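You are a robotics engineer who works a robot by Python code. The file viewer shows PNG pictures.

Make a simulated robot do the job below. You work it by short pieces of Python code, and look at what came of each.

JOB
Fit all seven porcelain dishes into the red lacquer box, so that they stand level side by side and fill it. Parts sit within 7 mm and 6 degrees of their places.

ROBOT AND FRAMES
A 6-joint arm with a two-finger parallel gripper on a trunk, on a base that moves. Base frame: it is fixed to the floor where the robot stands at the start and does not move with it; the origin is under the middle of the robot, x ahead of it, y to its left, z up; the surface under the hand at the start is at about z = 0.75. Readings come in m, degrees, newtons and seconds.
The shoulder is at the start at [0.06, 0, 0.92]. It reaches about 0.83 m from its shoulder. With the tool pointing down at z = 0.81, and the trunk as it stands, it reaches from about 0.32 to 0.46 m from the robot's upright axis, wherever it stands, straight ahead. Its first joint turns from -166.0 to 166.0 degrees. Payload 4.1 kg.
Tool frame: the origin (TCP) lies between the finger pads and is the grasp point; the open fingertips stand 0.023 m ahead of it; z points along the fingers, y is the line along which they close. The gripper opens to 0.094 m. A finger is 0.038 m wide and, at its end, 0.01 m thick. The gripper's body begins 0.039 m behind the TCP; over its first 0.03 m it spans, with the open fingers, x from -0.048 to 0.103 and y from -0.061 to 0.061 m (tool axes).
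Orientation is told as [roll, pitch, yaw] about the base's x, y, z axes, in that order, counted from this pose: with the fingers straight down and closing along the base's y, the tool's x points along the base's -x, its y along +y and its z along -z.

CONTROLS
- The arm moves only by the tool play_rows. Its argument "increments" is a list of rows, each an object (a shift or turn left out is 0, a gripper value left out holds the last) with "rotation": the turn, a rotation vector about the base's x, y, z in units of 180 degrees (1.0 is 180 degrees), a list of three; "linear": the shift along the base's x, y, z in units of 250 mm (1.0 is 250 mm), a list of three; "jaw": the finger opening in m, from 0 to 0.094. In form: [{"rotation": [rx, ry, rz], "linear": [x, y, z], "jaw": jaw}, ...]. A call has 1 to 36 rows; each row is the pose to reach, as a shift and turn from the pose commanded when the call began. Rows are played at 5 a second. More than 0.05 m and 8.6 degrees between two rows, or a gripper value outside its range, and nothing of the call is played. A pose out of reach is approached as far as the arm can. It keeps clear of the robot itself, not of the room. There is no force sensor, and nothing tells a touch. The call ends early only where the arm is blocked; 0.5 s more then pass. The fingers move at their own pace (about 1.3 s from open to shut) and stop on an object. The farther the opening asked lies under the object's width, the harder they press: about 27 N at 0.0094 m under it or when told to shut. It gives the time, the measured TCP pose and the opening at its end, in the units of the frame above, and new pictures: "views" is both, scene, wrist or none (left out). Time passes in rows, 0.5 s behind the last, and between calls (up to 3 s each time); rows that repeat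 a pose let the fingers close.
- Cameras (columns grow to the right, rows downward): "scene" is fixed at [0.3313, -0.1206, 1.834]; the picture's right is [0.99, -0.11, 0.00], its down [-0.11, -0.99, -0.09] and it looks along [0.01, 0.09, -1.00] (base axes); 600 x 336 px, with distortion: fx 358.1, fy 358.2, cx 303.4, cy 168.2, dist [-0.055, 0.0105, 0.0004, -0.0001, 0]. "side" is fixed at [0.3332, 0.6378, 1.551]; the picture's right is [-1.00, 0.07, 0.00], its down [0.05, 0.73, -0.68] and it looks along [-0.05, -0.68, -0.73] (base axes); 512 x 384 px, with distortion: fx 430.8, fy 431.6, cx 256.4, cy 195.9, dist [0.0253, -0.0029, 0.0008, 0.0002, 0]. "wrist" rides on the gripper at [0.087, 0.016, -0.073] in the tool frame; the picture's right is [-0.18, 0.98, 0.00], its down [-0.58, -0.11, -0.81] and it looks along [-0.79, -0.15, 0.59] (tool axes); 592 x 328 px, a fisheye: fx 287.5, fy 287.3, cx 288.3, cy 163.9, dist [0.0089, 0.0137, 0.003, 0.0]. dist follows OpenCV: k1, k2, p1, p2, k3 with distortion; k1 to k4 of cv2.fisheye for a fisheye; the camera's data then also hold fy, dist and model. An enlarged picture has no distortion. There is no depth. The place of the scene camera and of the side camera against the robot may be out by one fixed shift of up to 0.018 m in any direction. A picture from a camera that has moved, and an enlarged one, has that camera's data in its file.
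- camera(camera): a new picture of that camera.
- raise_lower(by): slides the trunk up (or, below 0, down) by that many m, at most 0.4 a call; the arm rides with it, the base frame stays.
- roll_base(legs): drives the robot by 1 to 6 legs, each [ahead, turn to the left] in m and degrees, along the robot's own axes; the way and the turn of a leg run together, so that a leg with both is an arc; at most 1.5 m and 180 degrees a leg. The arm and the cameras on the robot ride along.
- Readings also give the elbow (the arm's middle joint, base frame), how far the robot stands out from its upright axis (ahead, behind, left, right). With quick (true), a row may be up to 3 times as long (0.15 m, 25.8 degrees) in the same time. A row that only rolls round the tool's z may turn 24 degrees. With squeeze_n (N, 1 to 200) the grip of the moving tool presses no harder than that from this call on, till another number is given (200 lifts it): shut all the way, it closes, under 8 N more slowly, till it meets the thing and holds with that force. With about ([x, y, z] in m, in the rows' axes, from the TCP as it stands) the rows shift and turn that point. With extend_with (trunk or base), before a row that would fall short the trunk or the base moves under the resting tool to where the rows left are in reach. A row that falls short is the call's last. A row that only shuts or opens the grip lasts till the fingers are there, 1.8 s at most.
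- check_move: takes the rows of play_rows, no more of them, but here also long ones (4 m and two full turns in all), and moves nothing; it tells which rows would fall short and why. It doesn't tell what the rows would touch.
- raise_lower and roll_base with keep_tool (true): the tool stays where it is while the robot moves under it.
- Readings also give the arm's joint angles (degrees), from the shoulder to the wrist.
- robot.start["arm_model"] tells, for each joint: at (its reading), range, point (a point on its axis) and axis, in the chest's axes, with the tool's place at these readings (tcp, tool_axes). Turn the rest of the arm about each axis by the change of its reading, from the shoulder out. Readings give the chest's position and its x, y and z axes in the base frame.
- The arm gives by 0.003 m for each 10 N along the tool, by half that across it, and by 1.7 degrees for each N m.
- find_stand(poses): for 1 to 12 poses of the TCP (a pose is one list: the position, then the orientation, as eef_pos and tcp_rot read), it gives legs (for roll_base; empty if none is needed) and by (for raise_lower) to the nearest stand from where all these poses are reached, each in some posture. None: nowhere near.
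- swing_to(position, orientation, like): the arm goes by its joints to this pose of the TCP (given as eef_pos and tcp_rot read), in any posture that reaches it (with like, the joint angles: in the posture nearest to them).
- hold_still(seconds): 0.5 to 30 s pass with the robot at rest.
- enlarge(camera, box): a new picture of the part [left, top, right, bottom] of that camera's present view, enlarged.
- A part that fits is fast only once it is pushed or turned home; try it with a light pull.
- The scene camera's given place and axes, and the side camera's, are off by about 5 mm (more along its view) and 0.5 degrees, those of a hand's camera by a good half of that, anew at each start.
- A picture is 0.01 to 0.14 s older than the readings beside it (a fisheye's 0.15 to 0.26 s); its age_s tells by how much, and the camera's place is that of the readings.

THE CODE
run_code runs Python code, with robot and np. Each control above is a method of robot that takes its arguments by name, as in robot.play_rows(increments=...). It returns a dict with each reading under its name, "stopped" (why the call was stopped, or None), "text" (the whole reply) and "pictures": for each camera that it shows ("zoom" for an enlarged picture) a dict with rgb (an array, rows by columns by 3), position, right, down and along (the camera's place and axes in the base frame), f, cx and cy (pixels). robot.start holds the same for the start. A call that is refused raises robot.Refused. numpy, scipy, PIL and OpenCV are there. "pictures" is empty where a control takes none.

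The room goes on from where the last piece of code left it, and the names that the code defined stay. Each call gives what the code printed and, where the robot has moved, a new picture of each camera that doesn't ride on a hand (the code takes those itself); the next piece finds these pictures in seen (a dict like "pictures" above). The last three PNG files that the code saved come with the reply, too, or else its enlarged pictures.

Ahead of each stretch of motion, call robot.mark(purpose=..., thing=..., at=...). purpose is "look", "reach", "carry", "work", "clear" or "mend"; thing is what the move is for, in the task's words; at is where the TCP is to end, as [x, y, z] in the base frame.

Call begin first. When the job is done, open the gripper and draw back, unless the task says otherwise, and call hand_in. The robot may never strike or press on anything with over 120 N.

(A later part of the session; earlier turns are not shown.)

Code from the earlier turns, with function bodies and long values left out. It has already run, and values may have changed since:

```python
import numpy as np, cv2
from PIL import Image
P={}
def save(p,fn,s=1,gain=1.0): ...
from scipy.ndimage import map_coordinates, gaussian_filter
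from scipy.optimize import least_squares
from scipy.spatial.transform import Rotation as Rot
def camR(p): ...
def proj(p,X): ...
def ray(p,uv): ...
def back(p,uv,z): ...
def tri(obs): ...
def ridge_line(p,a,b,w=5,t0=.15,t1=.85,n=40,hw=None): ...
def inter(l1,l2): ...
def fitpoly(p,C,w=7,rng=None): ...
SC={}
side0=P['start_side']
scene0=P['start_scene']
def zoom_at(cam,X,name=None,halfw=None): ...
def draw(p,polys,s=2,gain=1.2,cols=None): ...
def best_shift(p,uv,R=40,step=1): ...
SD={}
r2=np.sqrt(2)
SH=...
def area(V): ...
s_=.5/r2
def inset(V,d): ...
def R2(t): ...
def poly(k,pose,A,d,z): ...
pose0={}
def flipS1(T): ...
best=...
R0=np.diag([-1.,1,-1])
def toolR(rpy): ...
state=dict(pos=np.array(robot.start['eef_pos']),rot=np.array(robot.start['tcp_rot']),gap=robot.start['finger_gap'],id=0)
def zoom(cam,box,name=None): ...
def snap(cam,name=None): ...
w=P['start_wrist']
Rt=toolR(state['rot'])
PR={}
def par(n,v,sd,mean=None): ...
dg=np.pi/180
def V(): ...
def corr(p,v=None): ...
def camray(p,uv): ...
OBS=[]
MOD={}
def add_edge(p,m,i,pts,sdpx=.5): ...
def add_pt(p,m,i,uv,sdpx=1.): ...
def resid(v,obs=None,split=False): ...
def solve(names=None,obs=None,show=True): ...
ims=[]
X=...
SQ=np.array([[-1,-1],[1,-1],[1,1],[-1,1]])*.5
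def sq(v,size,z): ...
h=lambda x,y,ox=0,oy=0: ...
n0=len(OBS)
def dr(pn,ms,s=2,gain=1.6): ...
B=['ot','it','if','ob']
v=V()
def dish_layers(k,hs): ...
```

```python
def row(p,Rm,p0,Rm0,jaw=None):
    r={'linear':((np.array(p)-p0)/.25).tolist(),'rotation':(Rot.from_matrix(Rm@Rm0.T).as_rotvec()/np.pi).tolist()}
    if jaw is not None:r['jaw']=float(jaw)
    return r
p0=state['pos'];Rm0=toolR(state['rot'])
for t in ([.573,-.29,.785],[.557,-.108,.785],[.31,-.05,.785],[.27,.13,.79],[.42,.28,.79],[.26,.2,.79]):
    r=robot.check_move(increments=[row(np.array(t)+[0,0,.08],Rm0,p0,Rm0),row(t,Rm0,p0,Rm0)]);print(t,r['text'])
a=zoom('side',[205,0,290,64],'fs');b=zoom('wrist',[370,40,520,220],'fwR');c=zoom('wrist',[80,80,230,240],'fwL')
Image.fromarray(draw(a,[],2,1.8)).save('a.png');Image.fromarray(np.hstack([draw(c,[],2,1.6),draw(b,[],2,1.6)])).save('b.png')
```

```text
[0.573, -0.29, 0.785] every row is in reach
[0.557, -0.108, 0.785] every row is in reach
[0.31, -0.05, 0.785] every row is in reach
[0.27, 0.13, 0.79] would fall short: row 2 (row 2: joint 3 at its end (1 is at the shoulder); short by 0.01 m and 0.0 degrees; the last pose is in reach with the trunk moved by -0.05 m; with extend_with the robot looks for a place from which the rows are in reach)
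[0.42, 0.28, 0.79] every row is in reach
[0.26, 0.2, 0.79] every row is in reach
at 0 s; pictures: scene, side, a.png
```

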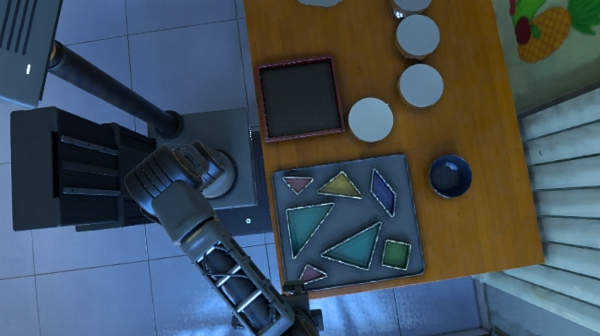

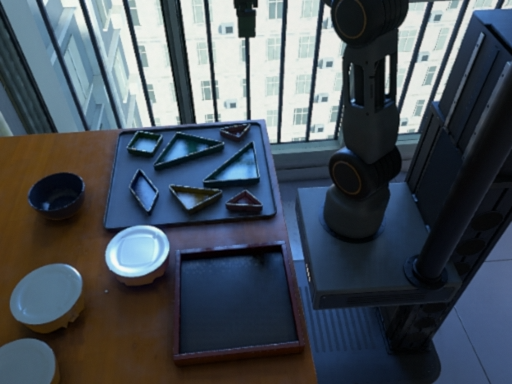

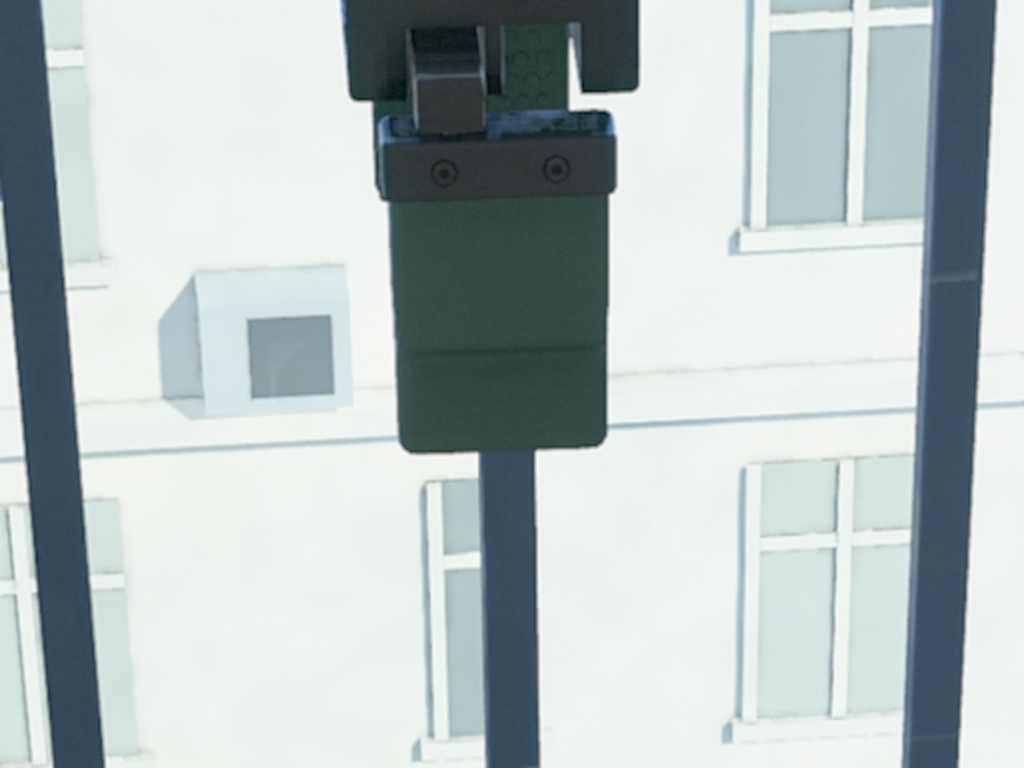

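View /workdir/runs/start0/b.png

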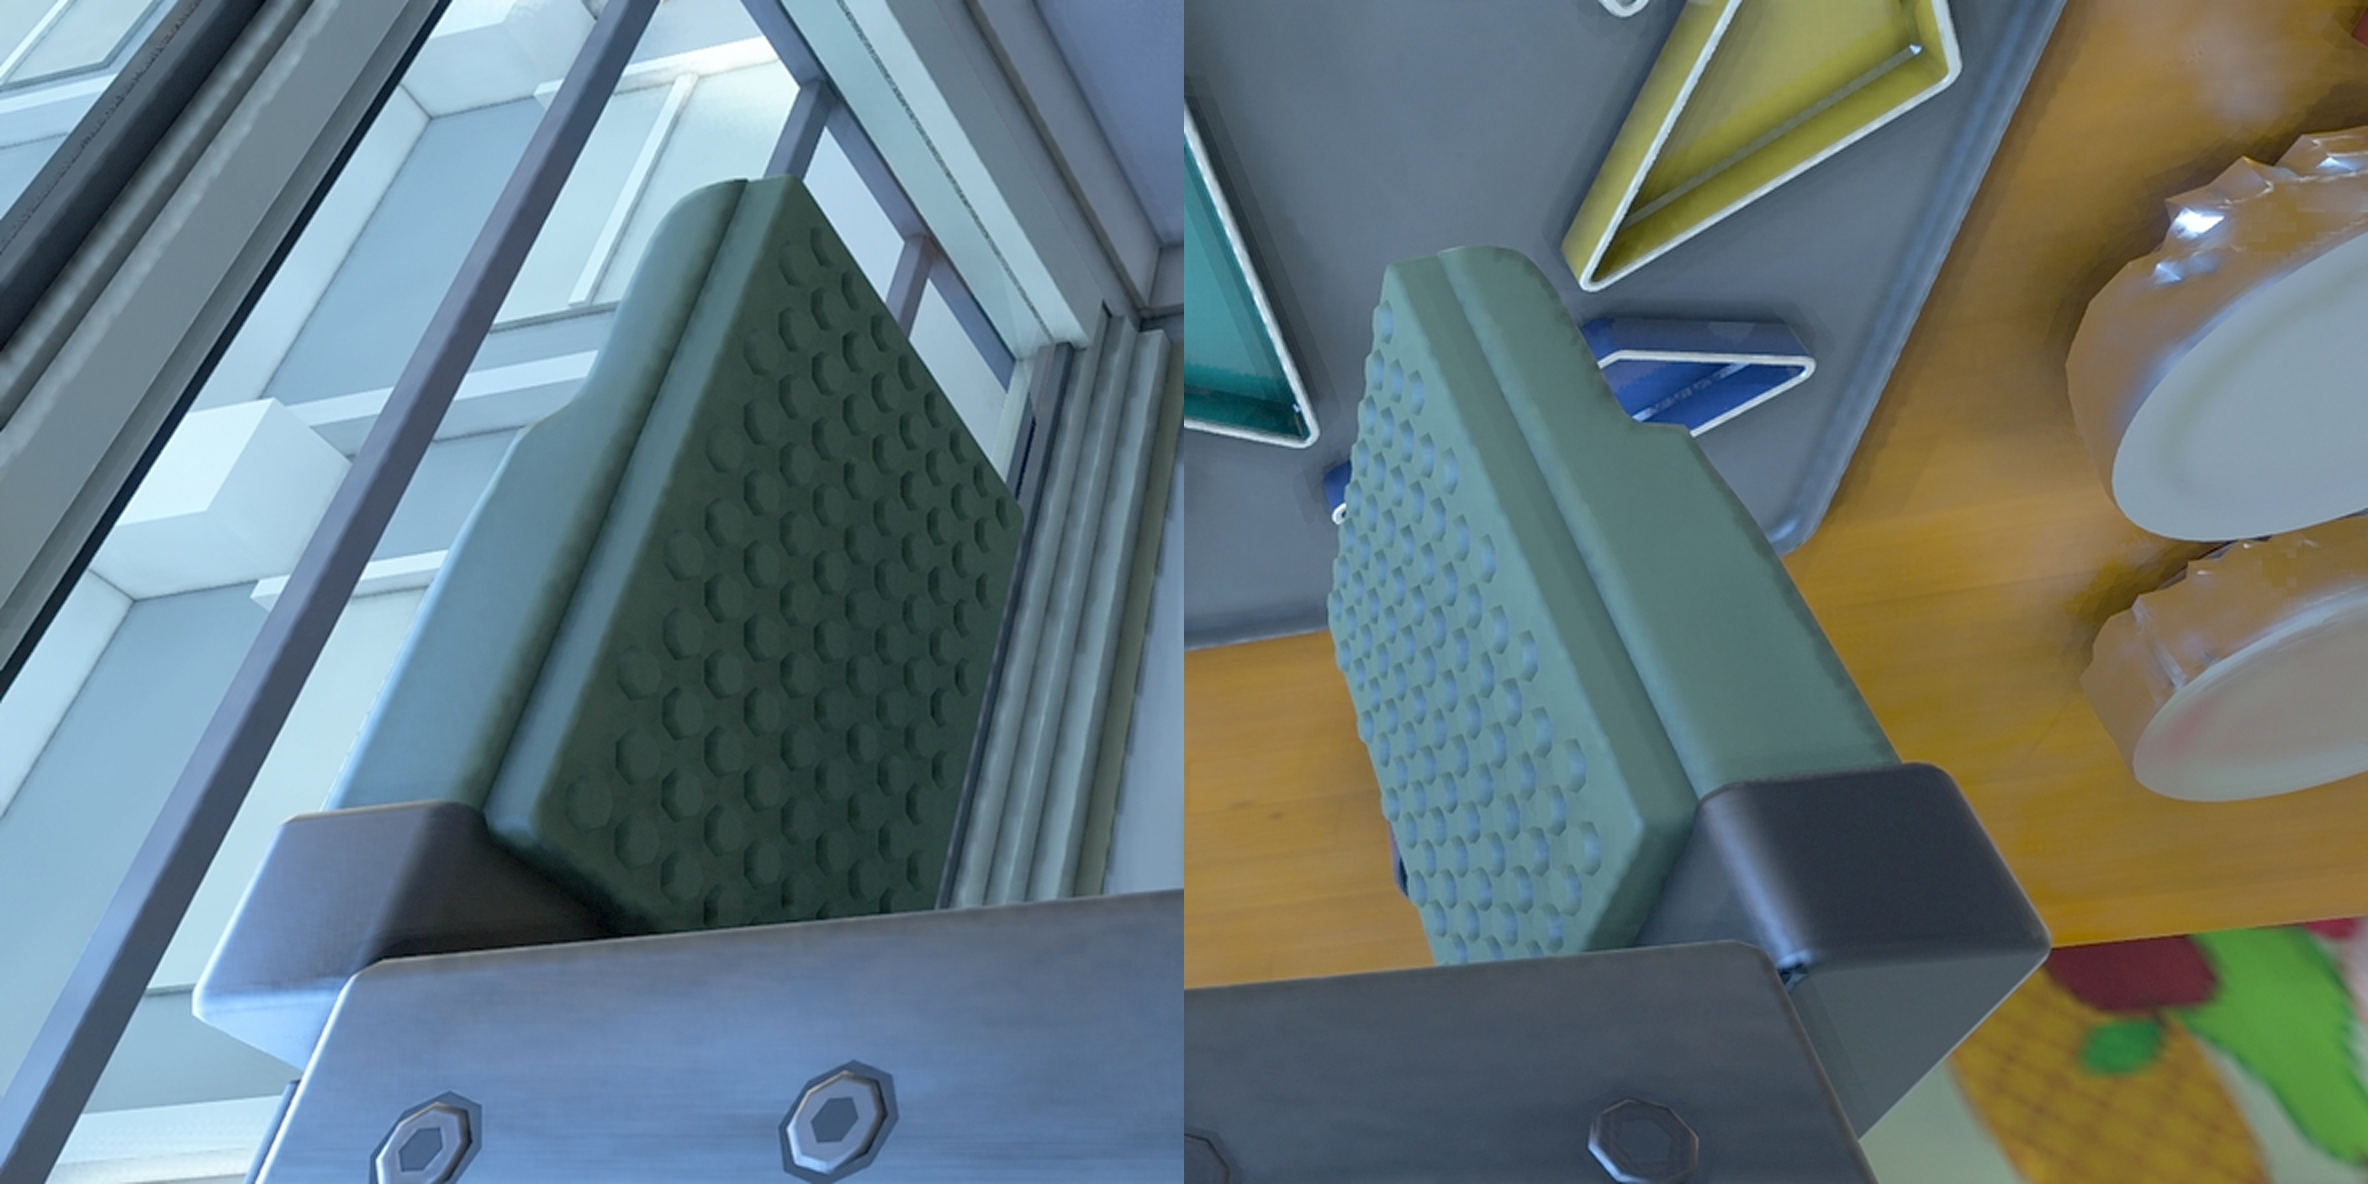

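```python
a=zoom('scene',[335,88,435,144],'jar_sc');b=zoom('side',[95,218,180,290],'jar_sd')
Image.fromarray(draw(a,[],1,1.2)).save('a.png');Image.fromarray(draw(b,[],1,1.2)).save('b.png')
def circ(c,r,z): 
    t=np.linspace(0,2*np.pi,40,endpoint=False);return np.c_[c[0]+r*np.cos(t),c[1]+r*np.sin(t),np.full(40,z)]
X,e=tri([(corr(scene0),[370,119]),(corr(side0),[137,251])]);print(X,e)
C=circ(X,.063,X[2])
Image.fromarray(np.vstack([np.pad(dr(a,[C],1),((0,0),(0,0),(0,0))),np.pad(dr(b,[C],1),((0,0),(0,88),(0,0)))])).save('a.png')
print(tri([(corr(scene0),[421,86]),(corr(side0),[46,294])]),tri([(corr(scene0),[450,176]),(corr(side0),[56,191])]))
```

```text
[0.5397 0.1075 0.8141] [np.float64(0.0015150523900702342), np.float64(0.0015150523900702886)]
(array([0.7031, 0.1919, 0.8095]), [np.float64(0.0012082539153178216), np.float64(0.0012082539153178775)]) (array([ 0.7485, -0.0806,  0.8125]), [np.float64(0.0010739124303819501), np.float64(0.001073912430382085)])
at 0 s; pictures: b.png, a.png
```

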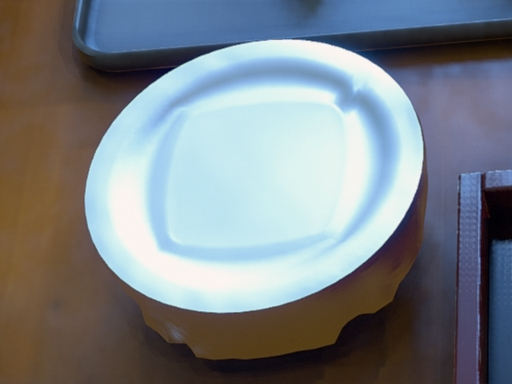

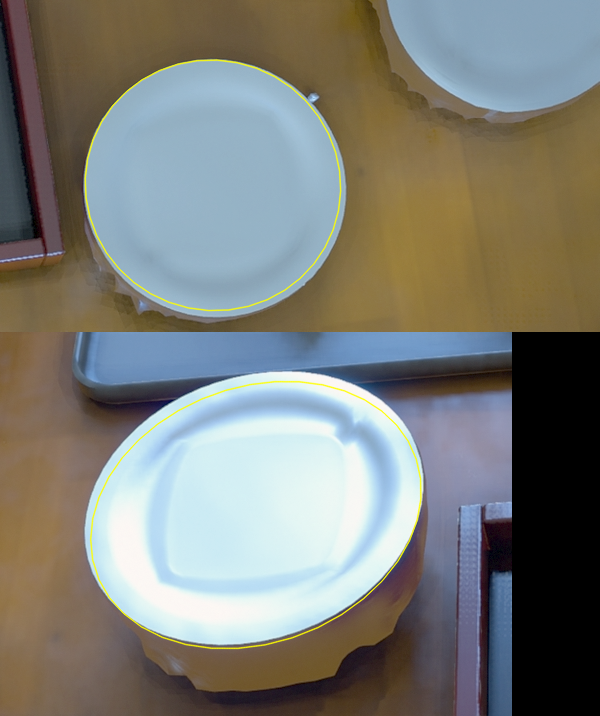

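```python
cmd=dict(pos=np.array([0.2893,-0.3267,1.0979]),R=toolR([0,0,0]),yaw=0.,jaw=.094)
LOG=[]
def upd(r):
    state.update(pos=np.array(r['eef_pos']),rot=np.array(r['tcp_rot']),gap=r['finger_gap'],id=state['id']+1,cpos=cmd['pos'].copy(),cyaw=cmd['yaw'],chest=np.array(r['chest position']))
    LOG.append((dict(state),r['text']))
    print('t',r['time'],'stopped',r['stopped'],'pos',state['pos'],'rot',state['rot'],'gap',state['gap'],'| err mm',((state['pos']-cmd['pos'])*1e3).round(1),'yaw cmd %.2f'%cmd['yaw'],'chest',state['chest'],'q',r['joint angles'])
def play(path,check=False,**kw):
    # path: list of (pos, yaw, jaw[, tilt rotvec])
    Rs=[toolR([0,0,q[1]]) if len(q)<4 else Rot.from_rotvec(q[3]).as_matrix()@toolR([0,0,q[1]]) for q in path]
    rows=[row(q[0],Rm,cmd['pos'],cmd['R'],q[2]) for q,Rm in zip(path,Rs)]
    if check: return robot.check_move(increments=rows)['text']
    r=robot.play_rows(increments=rows,**kw)
    cmd.update(pos=np.array(path[-1][0],float),R=Rs[-1],yaw=path[-1][1],jaw=path[-1][2] if path[-1][2] is not None else cmd['jaw'])
    upd(r)
    if r['stopped']: print(r['text'])
    return r
def curve(pts,rad):
    pts=[np.array(p,float) for p in pts];out=[pts[0]]
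    for i in range(1,len(pts)-1):
        a,b,c=pts[i-1:i+2];r=rad[i-1] if hasattr(rad,'__len__') else rad
        la=np.linalg.norm(b-a);lc=np.linalg.norm(c-b)
        r1=min(r[0] if hasattr(r,'__len__') else r,la*(1 if i==1 else .5));r2_=min(r[1] if hasattr(r,'__len__') else r,lc*(1 if i==len(pts)-2 else .5))
        s=b+(a-b)/la*r1;e=b+(c-b)/lc*r2_
        out+=list(np.linspace(out[-1],s,60)[1:])
        out+=[(1-t)**2*s+2*t*(1-t)*b+t*t*e for t in np.linspace(0,1,60)[1:]]
    out+=list(np.linspace(out[-1],pts[-1],60)[1:])
    out=np.array(out);keep=np.r_[True,np.linalg.norm(np.diff(out,axis=0),axis=1)>1e-7];return out[keep]
def timed(C,yaw0,yaw1,vmax=.042,acc=.011,wmax=7.8):
    hs=np.r_[0,np.cumsum(np.linalg.norm(np.diff(C[:,:2],axis=0),axis=1))];u=hs/max(hs[-1],1e-9)
    if hs[-1]<.02: u=np.r_[0,np.cumsum(np.linalg.norm(np.diff(C,axis=0),axis=1))];u/=u[-1]
    Y=yaw0+(yaw1-yaw0)*u
    ds=np.maximum(np.linalg.norm(np.diff(C,axis=0),axis=1),np.abs(np.diff(Y))/wmax*vmax);s=np.r_[0,np.cumsum(ds)]
    g=np.linspace(0,s[-1],2001);gm=(g[1:]+g[:-1])/2;vel=np.minimum(vmax,np.sqrt(2*acc*np.minimum(gm,s[-1]-gm)));t=np.r_[0,np.cumsum(np.diff(g)/vel)]
    n=int(np.ceil(t[-1]));ss=np.interp(np.arange(1,n+1)/n*t[-1],t,g)
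    return [(np.array([np.interp(x,s,C[:,j]) for j in range(3)]),float(np.interp(x,s,Y))) for x in ss]
def mk(pts,yaw1,jaw=None,rad=.05,start=None,yaw0=None,**kw):
    T=timed(curve([cmd['pos'] if start is None else start]+list(pts),rad),cmd['yaw'] if yaw0 is None else yaw0,yaw1,**kw)
    return [(p,y,jaw) for p,y in T]
DIN=.0039
def grasp_local(k):
    # TCP in the dish frame, direction of the closing line, opening at contact
    A=PR['A'][0][0]
    if k[0] in 'LMS':
        H={'L':A/2,'M':A/2/r2,'S':A/4}[k[0]];span=H-DIN*(1+r2)-.019
        ap=np.array([-1,-1])/r2;return ap*(DIN+span/2-H/3),225.,span-.02
    if k=='Q': return np.zeros(2),90.,A/2/r2-2*DIN-.02
    return np.zeros(2),135.,A/4-2*DIN-.02
def grasp_of(k,pose,near):
    g,a,jw=grasp_local(k);xy=pose[:2]+R2(pose[2])@g;y=np.degrees(pose[2])+a-90;m=90 if k=='Q' else 180
    return xy,(y-near+m/2)%m-m/2+near,jw
for k,n in (('L2',22),('L1',47),('M',-13),('S1',-8),('S2',12),('P',-58),('Q',-18)): print(k,grasp_of(k,PR['p_'+k][0],n))
xy,yw,jw=grasp_of('L2',PR['p_L2'][0],22)
hov=np.r_[xy,.7773+.023+.035]
path=mk([hov+[0,0,.10],hov],yw,.044,rad=[(.15,.08)]);print(len(path),play(path,check=True))
robot.mark(purpose='reach',thing='large triangular dish',at=[*map(float,xy),.787])
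play(path)
w=snap('wrist','h1');print(toolR(state['rot']).T@(w['position']-state['pos']),camR(w)@toolR(state['rot']))
Image.fromarray(dr(w,list(pose0),2,1.2)).save('a.png')
```

```text
L2 (array([ 0.4632, -0.2668]), np.float64(22.08583274665557), np.float64(0.06162631699515311))
L1 (array([ 0.3141, -0.1691]), np.float64(47.13809798367055), np.float64(0.06162631699515311))
M (array([ 0.4352, -0.0767]), np.float64(-12.86719752979974), np.float64(0.029395834666472363))
S1 (array([ 0.3108, -0.0516]), np.float64(-7.870436108136403), np.float64(0.006605442050949026))
S2 (array([ 0.3206, -0.3236]), np.float64(12.24521150399812), np.float64(0.006605442050949026))
P (array([ 0.5577, -0.1079]), np.float64(-57.907433695639526), np.float64(0.027220874944204092))
Q (array([ 0.5733, -0.2902]), np.float64(-17.993132904147572), np.float64(0.05001126755972743))
12 every row is in reach
t 2.8 stopped None pos [ 0.4643 -0.2665  0.8347] rot [-0.3  0.  22. ] gap 0.0441 | err mm [ 1.1  0.3 -0.6] yaw cmd 22.09 chest [-0.0006  0.0008  0.9201] q [33.5, 29.5, 0.0, 95.2, -0.2, 55.0, -55.3]
[ 0.0881  0.0168 -0.0745] [[-0.1858  0.9826 -0.0023]
 [-0.5812 -0.1118 -0.806 ]
 [-0.7923 -0.1484  0.5919]]
at 3 s; pictures: scene, side, a.png
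```

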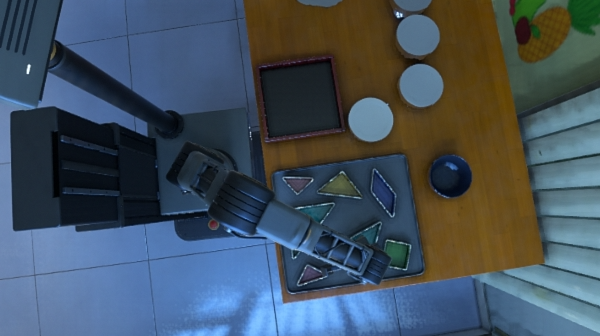

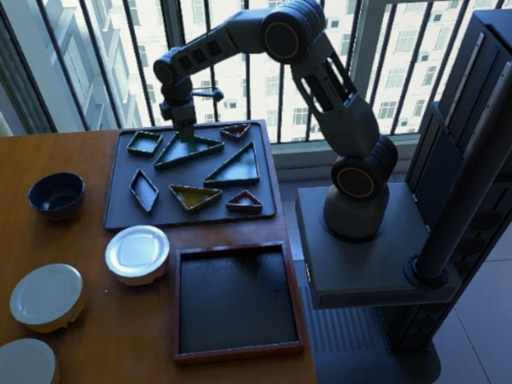

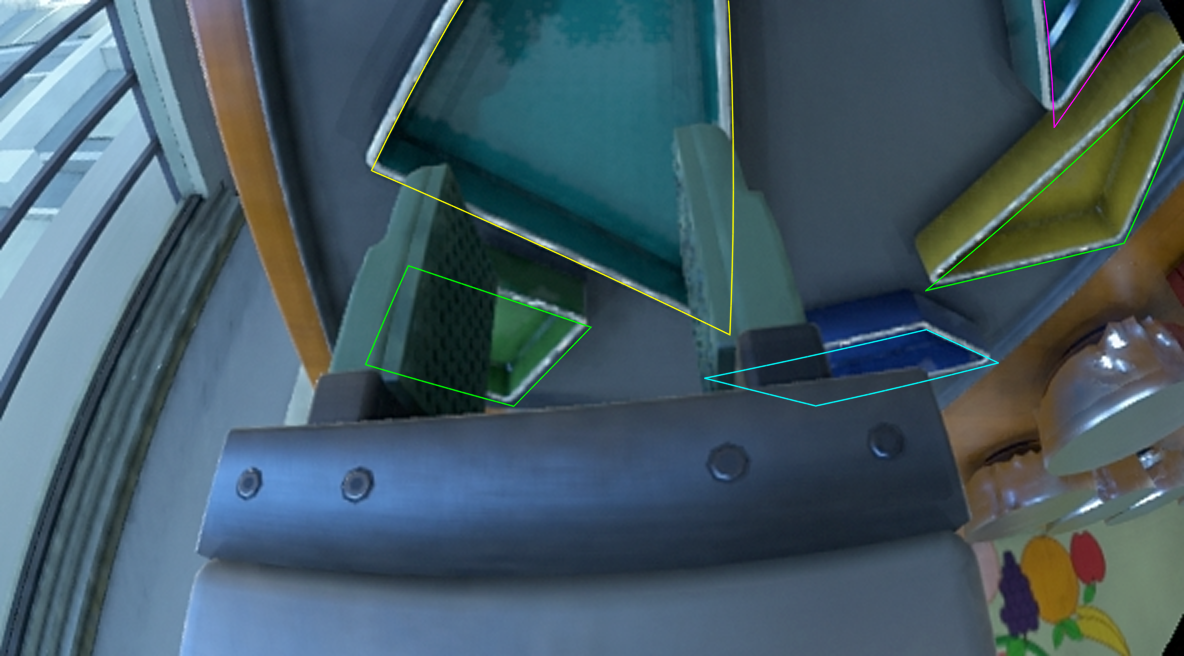

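```python
Rc=toolR([0,0,cmd['yaw']]);print(Rc.T@(w['position']-cmd['pos']),'\n',camR(w)@Rc)
MOUNT_R=camR(P['start_wrist'])@toolR([0,0,0]);MOUNT_t=np.array([.087,.0165,-.0735])
def tool_of(p):
    # tool pose implied by the given (uncorrected) camera pose
    Rt=camR(p).T@MOUNT_R;return p['position']-Rt@MOUNT_t,Rt
def boxpts(x0,x1,y0,y1,z0,z1): return np.array([[x,y,z] for x in(x0,x1) for y in (y0,y1) for z in (z0,z1)])
def occluded(cpos,X,t,Rt,gap,m=.0025):
    o=Rt.T@(cpos-t);D=(X-t)@Rt-o;occ=np.zeros(len(X),bool);g=gap/2
    bs=[(-.019,.019,g,g+.010,.004,.023),(-.019,.019,g,g+.014,-.025,.005),(-.021,.021,g,g+.017,-.04,-.022)]
    bs+=[(b[0],b[1],-b[3],-b[2],b[4],b[5]) for b in bs]+[(-.03,.026,-.05,.05,-.07,-.039)]
    for b in bs:
        lo=np.array(b[0::2])-m;hi=np.array(b[1::2])+m
        t1=(lo-o)/D;t2=(hi-o)/D;tn=np.minimum(t1,t2).max(1);tf=np.maximum(t1,t2).min(1)
        occ|=(tn<tf)&(tn<1)&(tf>0)
    return occ
def find_edge(p,A,B,srch=.004,wid=.003,trim=(.009,.009),minc=25,step=.0015,extra_occ=None):
    q=corr(p);L=np.linalg.norm(B-A);e=(B-A)/L;ts=np.arange(trim[0],L-trim[1],step);X=A+np.outer(ts,e)
    ok=(X-q['position'])@q['along']>.02
    if 'tool' in p['st']:
        t,Rt=p['st']['tool'];ok&=~occluded(q['position'],X,t,Rt,p['st']['gap'])
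    if extra_occ: ok&=~extra_occ(q['position'],X)
    if '_g' not in p: p['_g']=gaussian_filter(p['rgb'].astype(float).min(2),.7)
    g=p['_g'];H,W=g.shape;s=np.arange(-srch-wid*1.2,srch+wid*1.2,.00005);out=[];nw=int(wid/.00005)
    for tt,x in zip(ts[ok],X[ok]):
        d=x-q['position'];n=np.cross(e,d);n/=np.linalg.norm(n)
        uv=proj(q,x+np.outer(s,n))
        if uv.min()<1 or uv[:,0].max()>W-2 or uv[:,1].max()>H-2: continue
        v=map_coordinates(g,[uv[:,1],uv[:,0]],order=1)
        if v.min()<1: continue
        cs=np.r_[0,np.cumsum(v)];hw=int(nw*.33);o1=int(nw*.62);o2=int(nw*.85)
        I=np.arange(o2,len(v)-o2-1);mid=(cs[I+hw+1]-cs[I-hw])/(2*hw+1);lf=(cs[I-o1]-cs[I-o2])/(o2-o1);rt=(cs[I+o2+1]-cs[I+o1+1])/(o2-o1)
        sc=mid-np.maximum(lf,rt);sc[np.abs(s[I])>srch]=-1;j=sc.argmax()
        if sc[j]<minc: continue
        i=I[j];l=i;r=i;tl=(mid[j]+lf[j])/2;tr=(mid[j]+rt[j])/2
        while l>0 and v[l]>tl:l-=1
        while r<len(v)-1 and v[r]>tr:r+=1
        wd=s[r]-s[l]
        if not .5*wid<wd<1.45*wid: continue
        c=(s[l]+s[r])/2;out.append((tt,c,wd,*proj(q,x+c*n)[0]))
    if len(out)<6: return None
    o=np.array(out);best=None;rs=np.random.RandomState(0)
    for _ in range(80):
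        i,j=rs.choice(len(o),2,replace=False);sl=(o[j,1]-o[i,1])/(o[j,0]-o[i,0])
        if abs(sl)>.09: continue
        inl=np.abs(o[:,1]-o[i,1]-sl*(o[:,0]-o[i,0]))<.0002
        if best is None or inl.sum()>best.sum():best=inl
    if best is None or best.sum()<6 or best.sum()<.4*len(o): return None
    return o[best]
def observe(p,ms,srch=.004,sdmm=.12,verbose=True,add=True,skip=(),**kw):
    v=V();got=[];q=corr(p)
    for m in ms:
        X=MOD[m](v)
        for i in range(len(X)):
            if (m,i) in skip: continue
            o=find_edge(p,X[i],X[(i+1)%len(X)],srch,**kw)
            if o is None: continue
            dist=np.linalg.norm((X[i]+X[(i+1)%len(X)])/2-q['position'])
            c=np.polyfit(o[:,0],o[:,1],1);ln=np.ptp(o[:,0])
            if verbose: print('  %s e%d n=%d len=%.0f off=%.2f..%.2f w=%.2f'%(m,i,len(o),ln*1e3,np.polyval(c,o[0,0])*1e3,np.polyval(c,o[-1,0])*1e3,np.median(o[:,2])*1e3))
            got.append(o[:,3:5])
            if add:
                gs=np.array_split(np.arange(len(o)),2 if ln>.02 else 1)
                r=camray(p,o[:,3:5]);rr=np.array([r[g_].mean(0) for g_ in gs]);rr/=np.linalg.norm(rr,axis=1)[:,None]
                OBS.append(dict(p=p,m=m,i=i,r=rr,sd=np.hypot(sdmm*1e-3/dist,.3/p['f']),uv=o[:,3:5]))
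    return got
def show(p,ms,got=(),s=1,gain=1.2):
    im=dr(p,ms,s,gain)
    for o in got:
        for u in o: cv2.circle(im,tuple(np.round((u+.5)*s-.5).astype(int).tolist()),1,(255,0,0),-1)
    return im
def settool():
    p=robot.camera(camera='wrist')['pictures']['wrist'];state['tool']=tool_of(p);p['cam']='wrist';p['st']=dict(state)
    n='n_%d'%state['id']
    if n not in PR: par(n,np.zeros(6),[.0005]*3+[.12*dg]*3)
    t,Rt=state['tool'];print('tool from cam: err mm',((t-cmd['pos'])*1e3).round(2),'rot err deg',np.degrees(Rot.from_matrix(Rt@cmd['R'].T).as_rotvec()).round(2))
    return p
par('n_0',np.zeros(6),[.0005]*3+[.12*dg]*3)
w=settool()
zs=[zoom('wrist',b) for b in ([170,0,380,165],[400,0,592,160],[200,110,320,210],[390,120,520,210])]
ims=[]
for z in zs:
    got=observe(z,list(pose0));ims.append(show(z,list(pose0),got));print('-')
def tile(ims,n=2):
    H=max(i.shape[0] for i in ims);W=max(i.shape[1] for i in ims)
    ims=[np.pad(i,((0,H-i.shape[0]),(0,W-i.shape[1]),(0,0))) for i in ims]
    while len(ims)%n: ims.append(np.zeros_like(ims[0]))
    return Image.fromarray(np.vstack([np.hstack(ims[i:i+n]) for i in range(0,len(ims),n)]))
tile(ims).save('a.png')
solve()
```

```text
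[ 0.0869  0.0172 -0.0738] 
 [[-0.1873  0.9823  0.0028]
 [-0.581  -0.1085 -0.8066]
 [-0.792  -0.1527  0.5911]]
tool from cam: err mm [-0.02  0.16  0.4 ] rot err deg [-0.14 -0.09 -0.2 ]
  L2 e0 n=45 len=73 off=1.26..1.16 w=2.30
  L2 e1 n=23 len=33 off=1.93..1.94 w=2.85
  L2 e2 n=12 len=32 off=-1.49..-1.57 w=2.80
  Q e0 n=15 len=21 off=-1.59..-1.57 w=2.20
  Q e3 n=16 len=22 off=2.86..2.83 w=2.60
-
  M e0 n=56 len=82 off=2.47..2.29 w=2.35
  M e1 n=84 len=124 off=-2.45..-3.05 w=2.60
  M e2 n=56 len=82 off=2.17..2.12 w=2.45
  L1 e1 n=65 len=102 off=-2.12..-2.17 w=2.60
  L1 e2 n=39 len=57 off=2.60..2.51 w=2.25
  L2 e0 n=17 len=24 off=1.04..0.96 w=2.30
  L2 e1 n=57 len=89 off=2.13..2.07 w=2.85
-
  L2 e0 n=33 len=52 off=1.30..1.23 w=2.25
  Q e0 n=15 len=21 off=-1.57..-1.57 w=2.15
  Q e3 n=22 len=31 off=2.74..2.73 w=2.50
-
  M e1 n=29 len=42 off=-2.54..-2.65 w=2.40
  M e2 n=31 len=45 off=2.10..1.97 w=2.15
  P e0 n=24 len=34 off=-0.86..-0.93 w=2.40
  P e1 n=7 len=9 off=-2.08..-2.15 w=2.05
  P e3 n=8 len=10 off=1.98..1.94 w=1.90
-
shift [-0.0027  0.0082 -0.0038] +- [0.0039 0.0038 0.0047]
scene [-0.0025  0.0012  0.0002  0.0082 -0.0034 -0.0035] +- [0.0032 0.0033 0.0041 0.0022 0.0025 0.0031]
side [-0.0021  0.0017 -0.0036 -0.0013 -0.0019  0.001 ] +- [0.0032 0.0033 0.0043 0.0008 0.0022 0.0022]
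wrist [-0.0005  0.0007  0.0016  0.0032 -0.0025 -0.0007] +- [0.0017 0.0019 0.0024 0.0018 0.0025 0.0023]
A [0.2211] +- [0.0009]
d [0.0024] +- [0.0001]
zr [0.7737] +- [0.0024]
p_S1 [ 0.312  -0.0535  0.6472] +- [0.002  0.0017 0.0041]
p_M [ 0.4366 -0.0803  3.7016] +- [0.0021 0.0017 0.0035]
p_P [ 0.5603 -0.1091 -1.7965] +- [0.0022 0.0018 0.0033]
p_L1 [ 0.3213 -0.1759 -1.5342] +- [0.002  0.0017 0.0033]
p_L2 [ 0.4622 -0.2613  1.1704] +- [0.0021 0.0018 0.0031]
p_Q [ 0.5759 -0.2925 -1.8852] +- [0.0023 0.0019 0.004 ]
p_S2 [ 0.3215 -0.3247  4.14  ] +- [0.0021 0.0018 0.0046]
box [0.3452 0.2031 0.0351] +- [0.0022 0.0019 0.0031]
Bi [0.2213] +- [0.0007]
Bo [0.2412] +- [0.0008]
zt [0.7761] +- [0.0024]
zf [0.7573] +- [0.0026]
z0 [0.7493] +- [0.0026]
n_0 [-0.     -0.0002 -0.0001  0.      0.001  -0.0002] +- [0.0005 0.0005 0.0005 0.0018 0.0017 0.0016]
n_1 [ 0.      0.0001  0.0001 -0.0002 -0.0002 -0.0001] +- [0.0005 0.0005 0.0005 0.0017 0.0016 0.0016]
rms 0.4627653889911907
at 3 s; pictures: a.png
```

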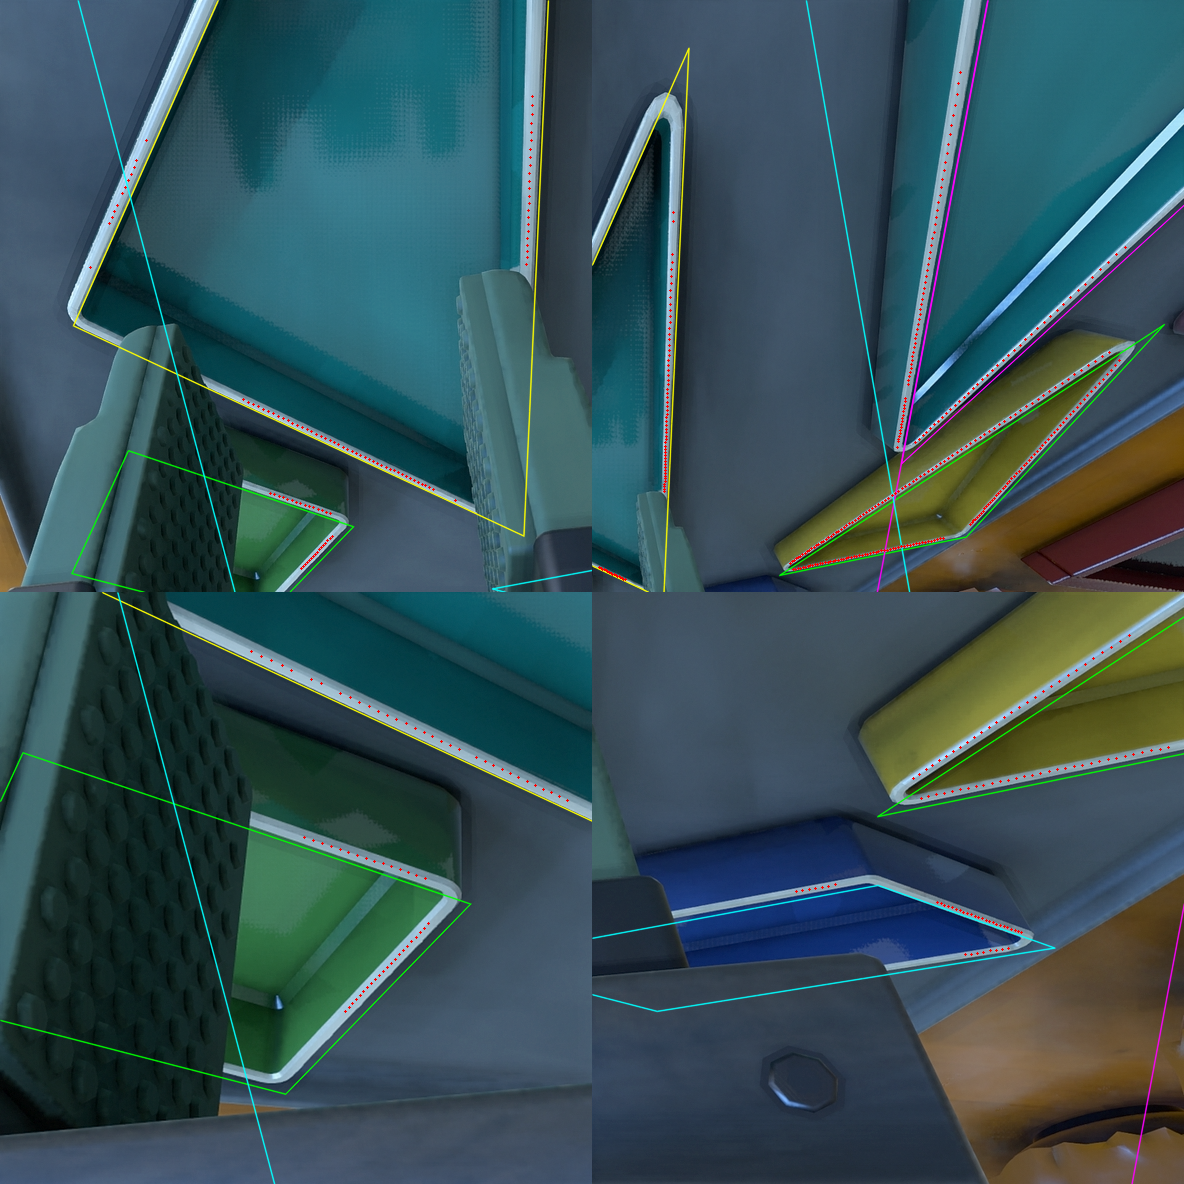

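```python
def draw(p,polys,s=2,gain=1.2,cols=None):
    im=np.clip(255*(p['rgb']/255.)**(1/gain),0,255).astype(np.uint8)
    im=cv2.resize(im,None,fx=s,fy=s,interpolation=cv2.INTER_CUBIC)
    for i,X in enumerate(polys):
        X=np.array(X);ok=None
        if X.shape[1]==3:
            X=np.vstack([np.linspace(X[j],X[(j+1)%len(X)],16) for j in range(len(X))]);uv=proj(p,X);ok=(X-p['position'])@p['along']>.01
        else: uv=np.vstack([X,X[:1]]);ok=np.ones(len(uv),bool)
        u=np.round(np.clip((uv+.5)*s-.5,-2e4,2e4)*16).astype(int)
        for j in range(len(u)-1):
            if ok[j] and ok[j+1]: cv2.line(im,tuple(u[j].tolist()),tuple(u[j+1].tolist()),(cols[i%len(cols)] if cols else (255,0,0)),1,cv2.LINE_AA,4)
    return im
def toolpose(st,v=None):
    v=v or V();t,Rt=st['tool'];e=v.get('n_%d'%st['id'],np.zeros(6));return t+e[:3],Rot.from_rotvec(e[3:]).as_matrix()@Rt
def fingers(st,v=None):
    t,Rt=toolpose(st,v);g=st['gap']/2;out=[]
    for s in (1,-1):
        out.append(np.array([[.019,s*g,.023],[-.019,s*g,.023],[-.019,s*g,-.023],[.019,s*g,-.023]])@Rt.T+t)
        out.append(np.array([[.019,s*(g+.01),.023],[-.019,s*(g+.01),.023],[-.019,s*(g+.01),.005],[.019,s*(g+.01),.005]])@Rt.T+t)
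    return out
F=fingers(state)
a=zoom('wrist',[150,65,260,200]);b=zoom('wrist',[310,50,420,190]);c=zoom_at('side',np.vstack(F))
for n in ('fwL','fwR','fs'): P[n]['st']['tool']=tool_of(P['start_wrist'])
tile([dr(a,F,1,1.5),dr(b,F,1,1.5),dr('fwL',fingers(P['fwL']['st']),1,1.5),dr('fwR',fingers(P['fwL']['st']),1,1.5)]).save('a.png')
tile([dr(c,F,2,1.8),dr('fs',fingers(P['fwL']['st']),2,1.8)]).save('b.png')
_=snap('wrist')
```

```text
at 3 s; pictures: a.png
```

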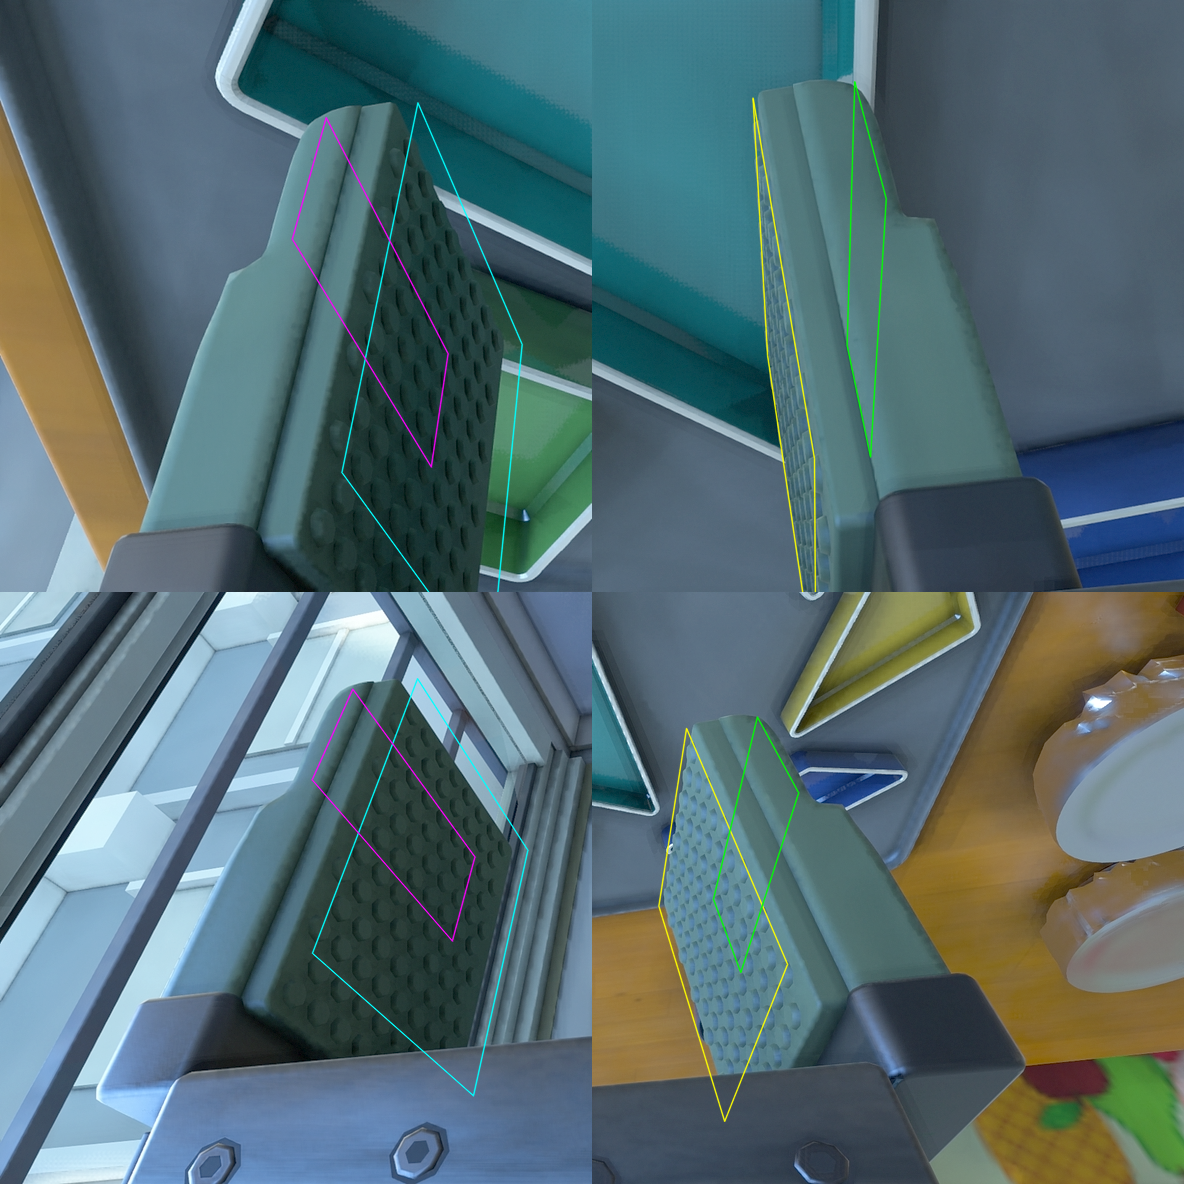

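```python
def tool_model(st,fn):
    def m(v):
        t,Rt=toolpose(st,v);return fn(v,st['gap']/2)@Rt.T+t
    return m
par('fg',[.0185,.0225,0.0005,-.026,.0175,.014,.004],[.0008,.0006,.001,.01,.002,.003,.005])
def fpts(v,g):
    w,zt,dy,zu,w2,y2,z2=v['fg']
    return np.array([q for s in(-1,1) for q in ([w,s*(g+dy),zt],[-w,s*(g+dy),zt],[w,s*(g+dy),zu],[w2,s*(g+y2),z2])])
MOD['F1']=tool_model(a['st'],fpts);MOD['F0']=tool_model(P['fwL']['st'],fpts)
n0=len(OBS)
for i,uv in ((0,(392,103)),(1,(503,343)),(2,(296,560)),(3,(231,274))): add_pt(a,'F1',i,uv,3)
for i,uv in ((4,(759-592,93)),(7,(935-592,220)),(6,(832-592,520))): add_pt(b,'F1',i,uv,3)
for i,uv in ((0,(797,177)),(1,(1022,518)),(2,(535,845)),(3,(524,428))): add_pt(P['fwL'],'F0',i,h(*uv),3)
for i,uv in ((4,(1388,266)),(6,(1643,826)),(7,(1688,428)),(5,(1328,608))): add_pt(P['fwR'],'F0',i,h(*uv,1184),3)
solve();print([np.round(r,1) for r in resid(V(),OBS[n0:],True)])
F=fingers(state)
tile([dr(c,F,2,1.8),dr('fs',fingers(P['fwL']['st']),2,1.8)]).save('a.png')
```

```text
shift [ 0.0001  0.0095 -0.005 ] +- [0.0035 0.0037 0.0042]
scene [-0.0027  0.0011  0.0002  0.0081 -0.0037 -0.0018] +- [0.0031 0.0033 0.0041 0.0022 0.0025 0.0025]
side [-0.0027  0.0018 -0.0035 -0.0013 -0.0008  0.0022] +- [0.0031 0.0033 0.0043 0.0008 0.0018 0.0018]
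wrist [ 0.0005  0.0009  0.0039  0.0037 -0.0028  0.0017] +- [0.0002 0.0006 0.0011 0.0017 0.002  0.0017]
A [0.221] +- [0.0008]
d [0.0024] +- [0.0001]
zr [0.7726] +- [0.0012]
p_S1 [ 0.3142 -0.0521  0.6456] +- [0.001  0.0009 0.0036]
p_M [ 0.4387 -0.0791  3.7   ] +- [0.001  0.0008 0.0029]
p_P [ 0.5623 -0.1081 -1.7981] +- [0.0011 0.0008 0.0027]
p_L1 [ 0.3233 -0.1745 -1.5358] +- [0.0009 0.0007 0.0027]
p_L2 [ 0.464  -0.2602  1.169 ] +- [0.0009 0.0005 0.0026]
p_Q [ 0.5776 -0.2915 -1.8867] +- [0.0011 0.0006 0.0036]
p_S2 [ 0.3233 -0.3233  4.1384] +- [0.0009 0.0006 0.0042]
box [0.3478 0.2044 0.0335] +- [0.0014 0.0015 0.0025]
Bi [0.2212] +- [0.0007]
Bo [0.2411] +- [0.0007]
zt [0.775] +- [0.0013]
zf [0.7562] +- [0.0016]
z0 [0.7482] +- [0.0015]
n_0 [-0.0001 -0.     -0.0002  0.0001  0.0014  0.0004] +- [0.0005 0.0005 0.0005 0.0017 0.0016 0.0015]
n_1 [ 0.0001 -0.      0.0002 -0.0016 -0.0008  0.0002] +- [0.0005 0.0005 0.0005 0.0015 0.0016 0.0016]
fg [ 0.0184  0.0225  0.001  -0.0293  0.0179  0.0139  0.0013] +- [0.0003 0.0006 0.0003 0.0007 0.0008 0.0005 0.001 ]
rms 0.5612467457117883
[array([0.7, 0.2]), array([-0.1, -0.3]), array([-0.2, -3.8]), array([-0. ,  0.4]), array([-0.5,  0.1]), array([ 0.2, -0.3]), array([0.9, 2.7]), array([-0.2, -0. ]), array([ 0. , -0.5]), array([-0.4, -1.4]), array([0.1, 0.4]), array([-0.2, -0.2]), array([-0.3,  1.3]), array([-0.6, -0.4]), array([0.2, 1.6])]
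at 3 s; pictures: none, as the robot has not moved
```

View /workdir/runs/start0/a.png

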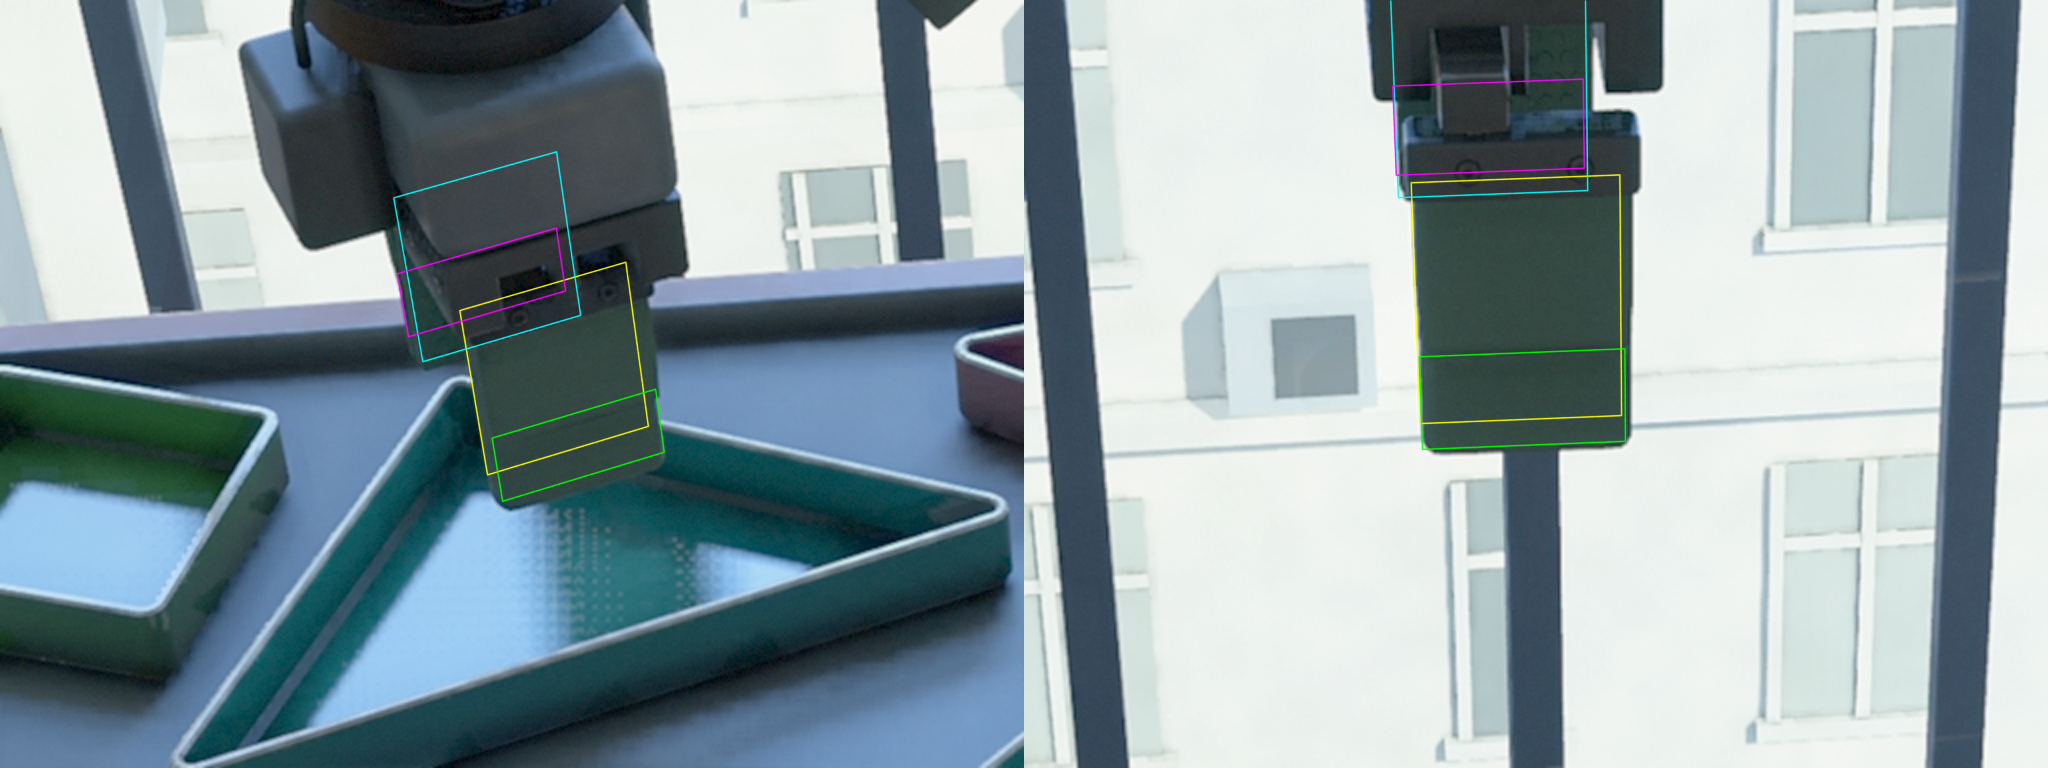

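```python
xy,yw,jw=grasp_of('L2',PR['p_L2'][0],22);zg=PR['zr'][0][0]+.011;print(xy,yw,jw,zg)
robot.mark(purpose='reach',thing='large triangular dish',at=[*map(float,xy),float(zg)])
path=mk([np.r_[xy,zg+.025],np.r_[xy,zg]],yw,.052,rad=.01,acc=.009)
path+=[(path[-1][0],yw,round(jw+.006,4))]
play(path)
w=settool()
zs=[zoom('wrist',b) for b in ([90,0,300,190],[290,0,480,190])]
tile([dr(z,['L2']+fingers(state),1,1.3) for z in zs]).save('a.png')
```

```text
[ 0.467  -0.2677] 21.977458575946343 0.06210328013147752 0.7836257621702677
t 8.9 stopped None pos [ 0.4673 -0.2676  0.7828] rot [-0.2  0.  22. ] gap 0.0626 | err mm [ 0.3  0.1 -0.8] yaw cmd 21.98 chest [-0.0006  0.0008  0.9201] q [33.3, 35.2, 0.0, 95.8, -0.2, 48.8, -55.0]
tool from cam: err mm [ 1.19  0.17 -1.03] rot err deg [-0.21 -0.1  -0.08]
at 9 s; pictures: scene, side, a.png
```

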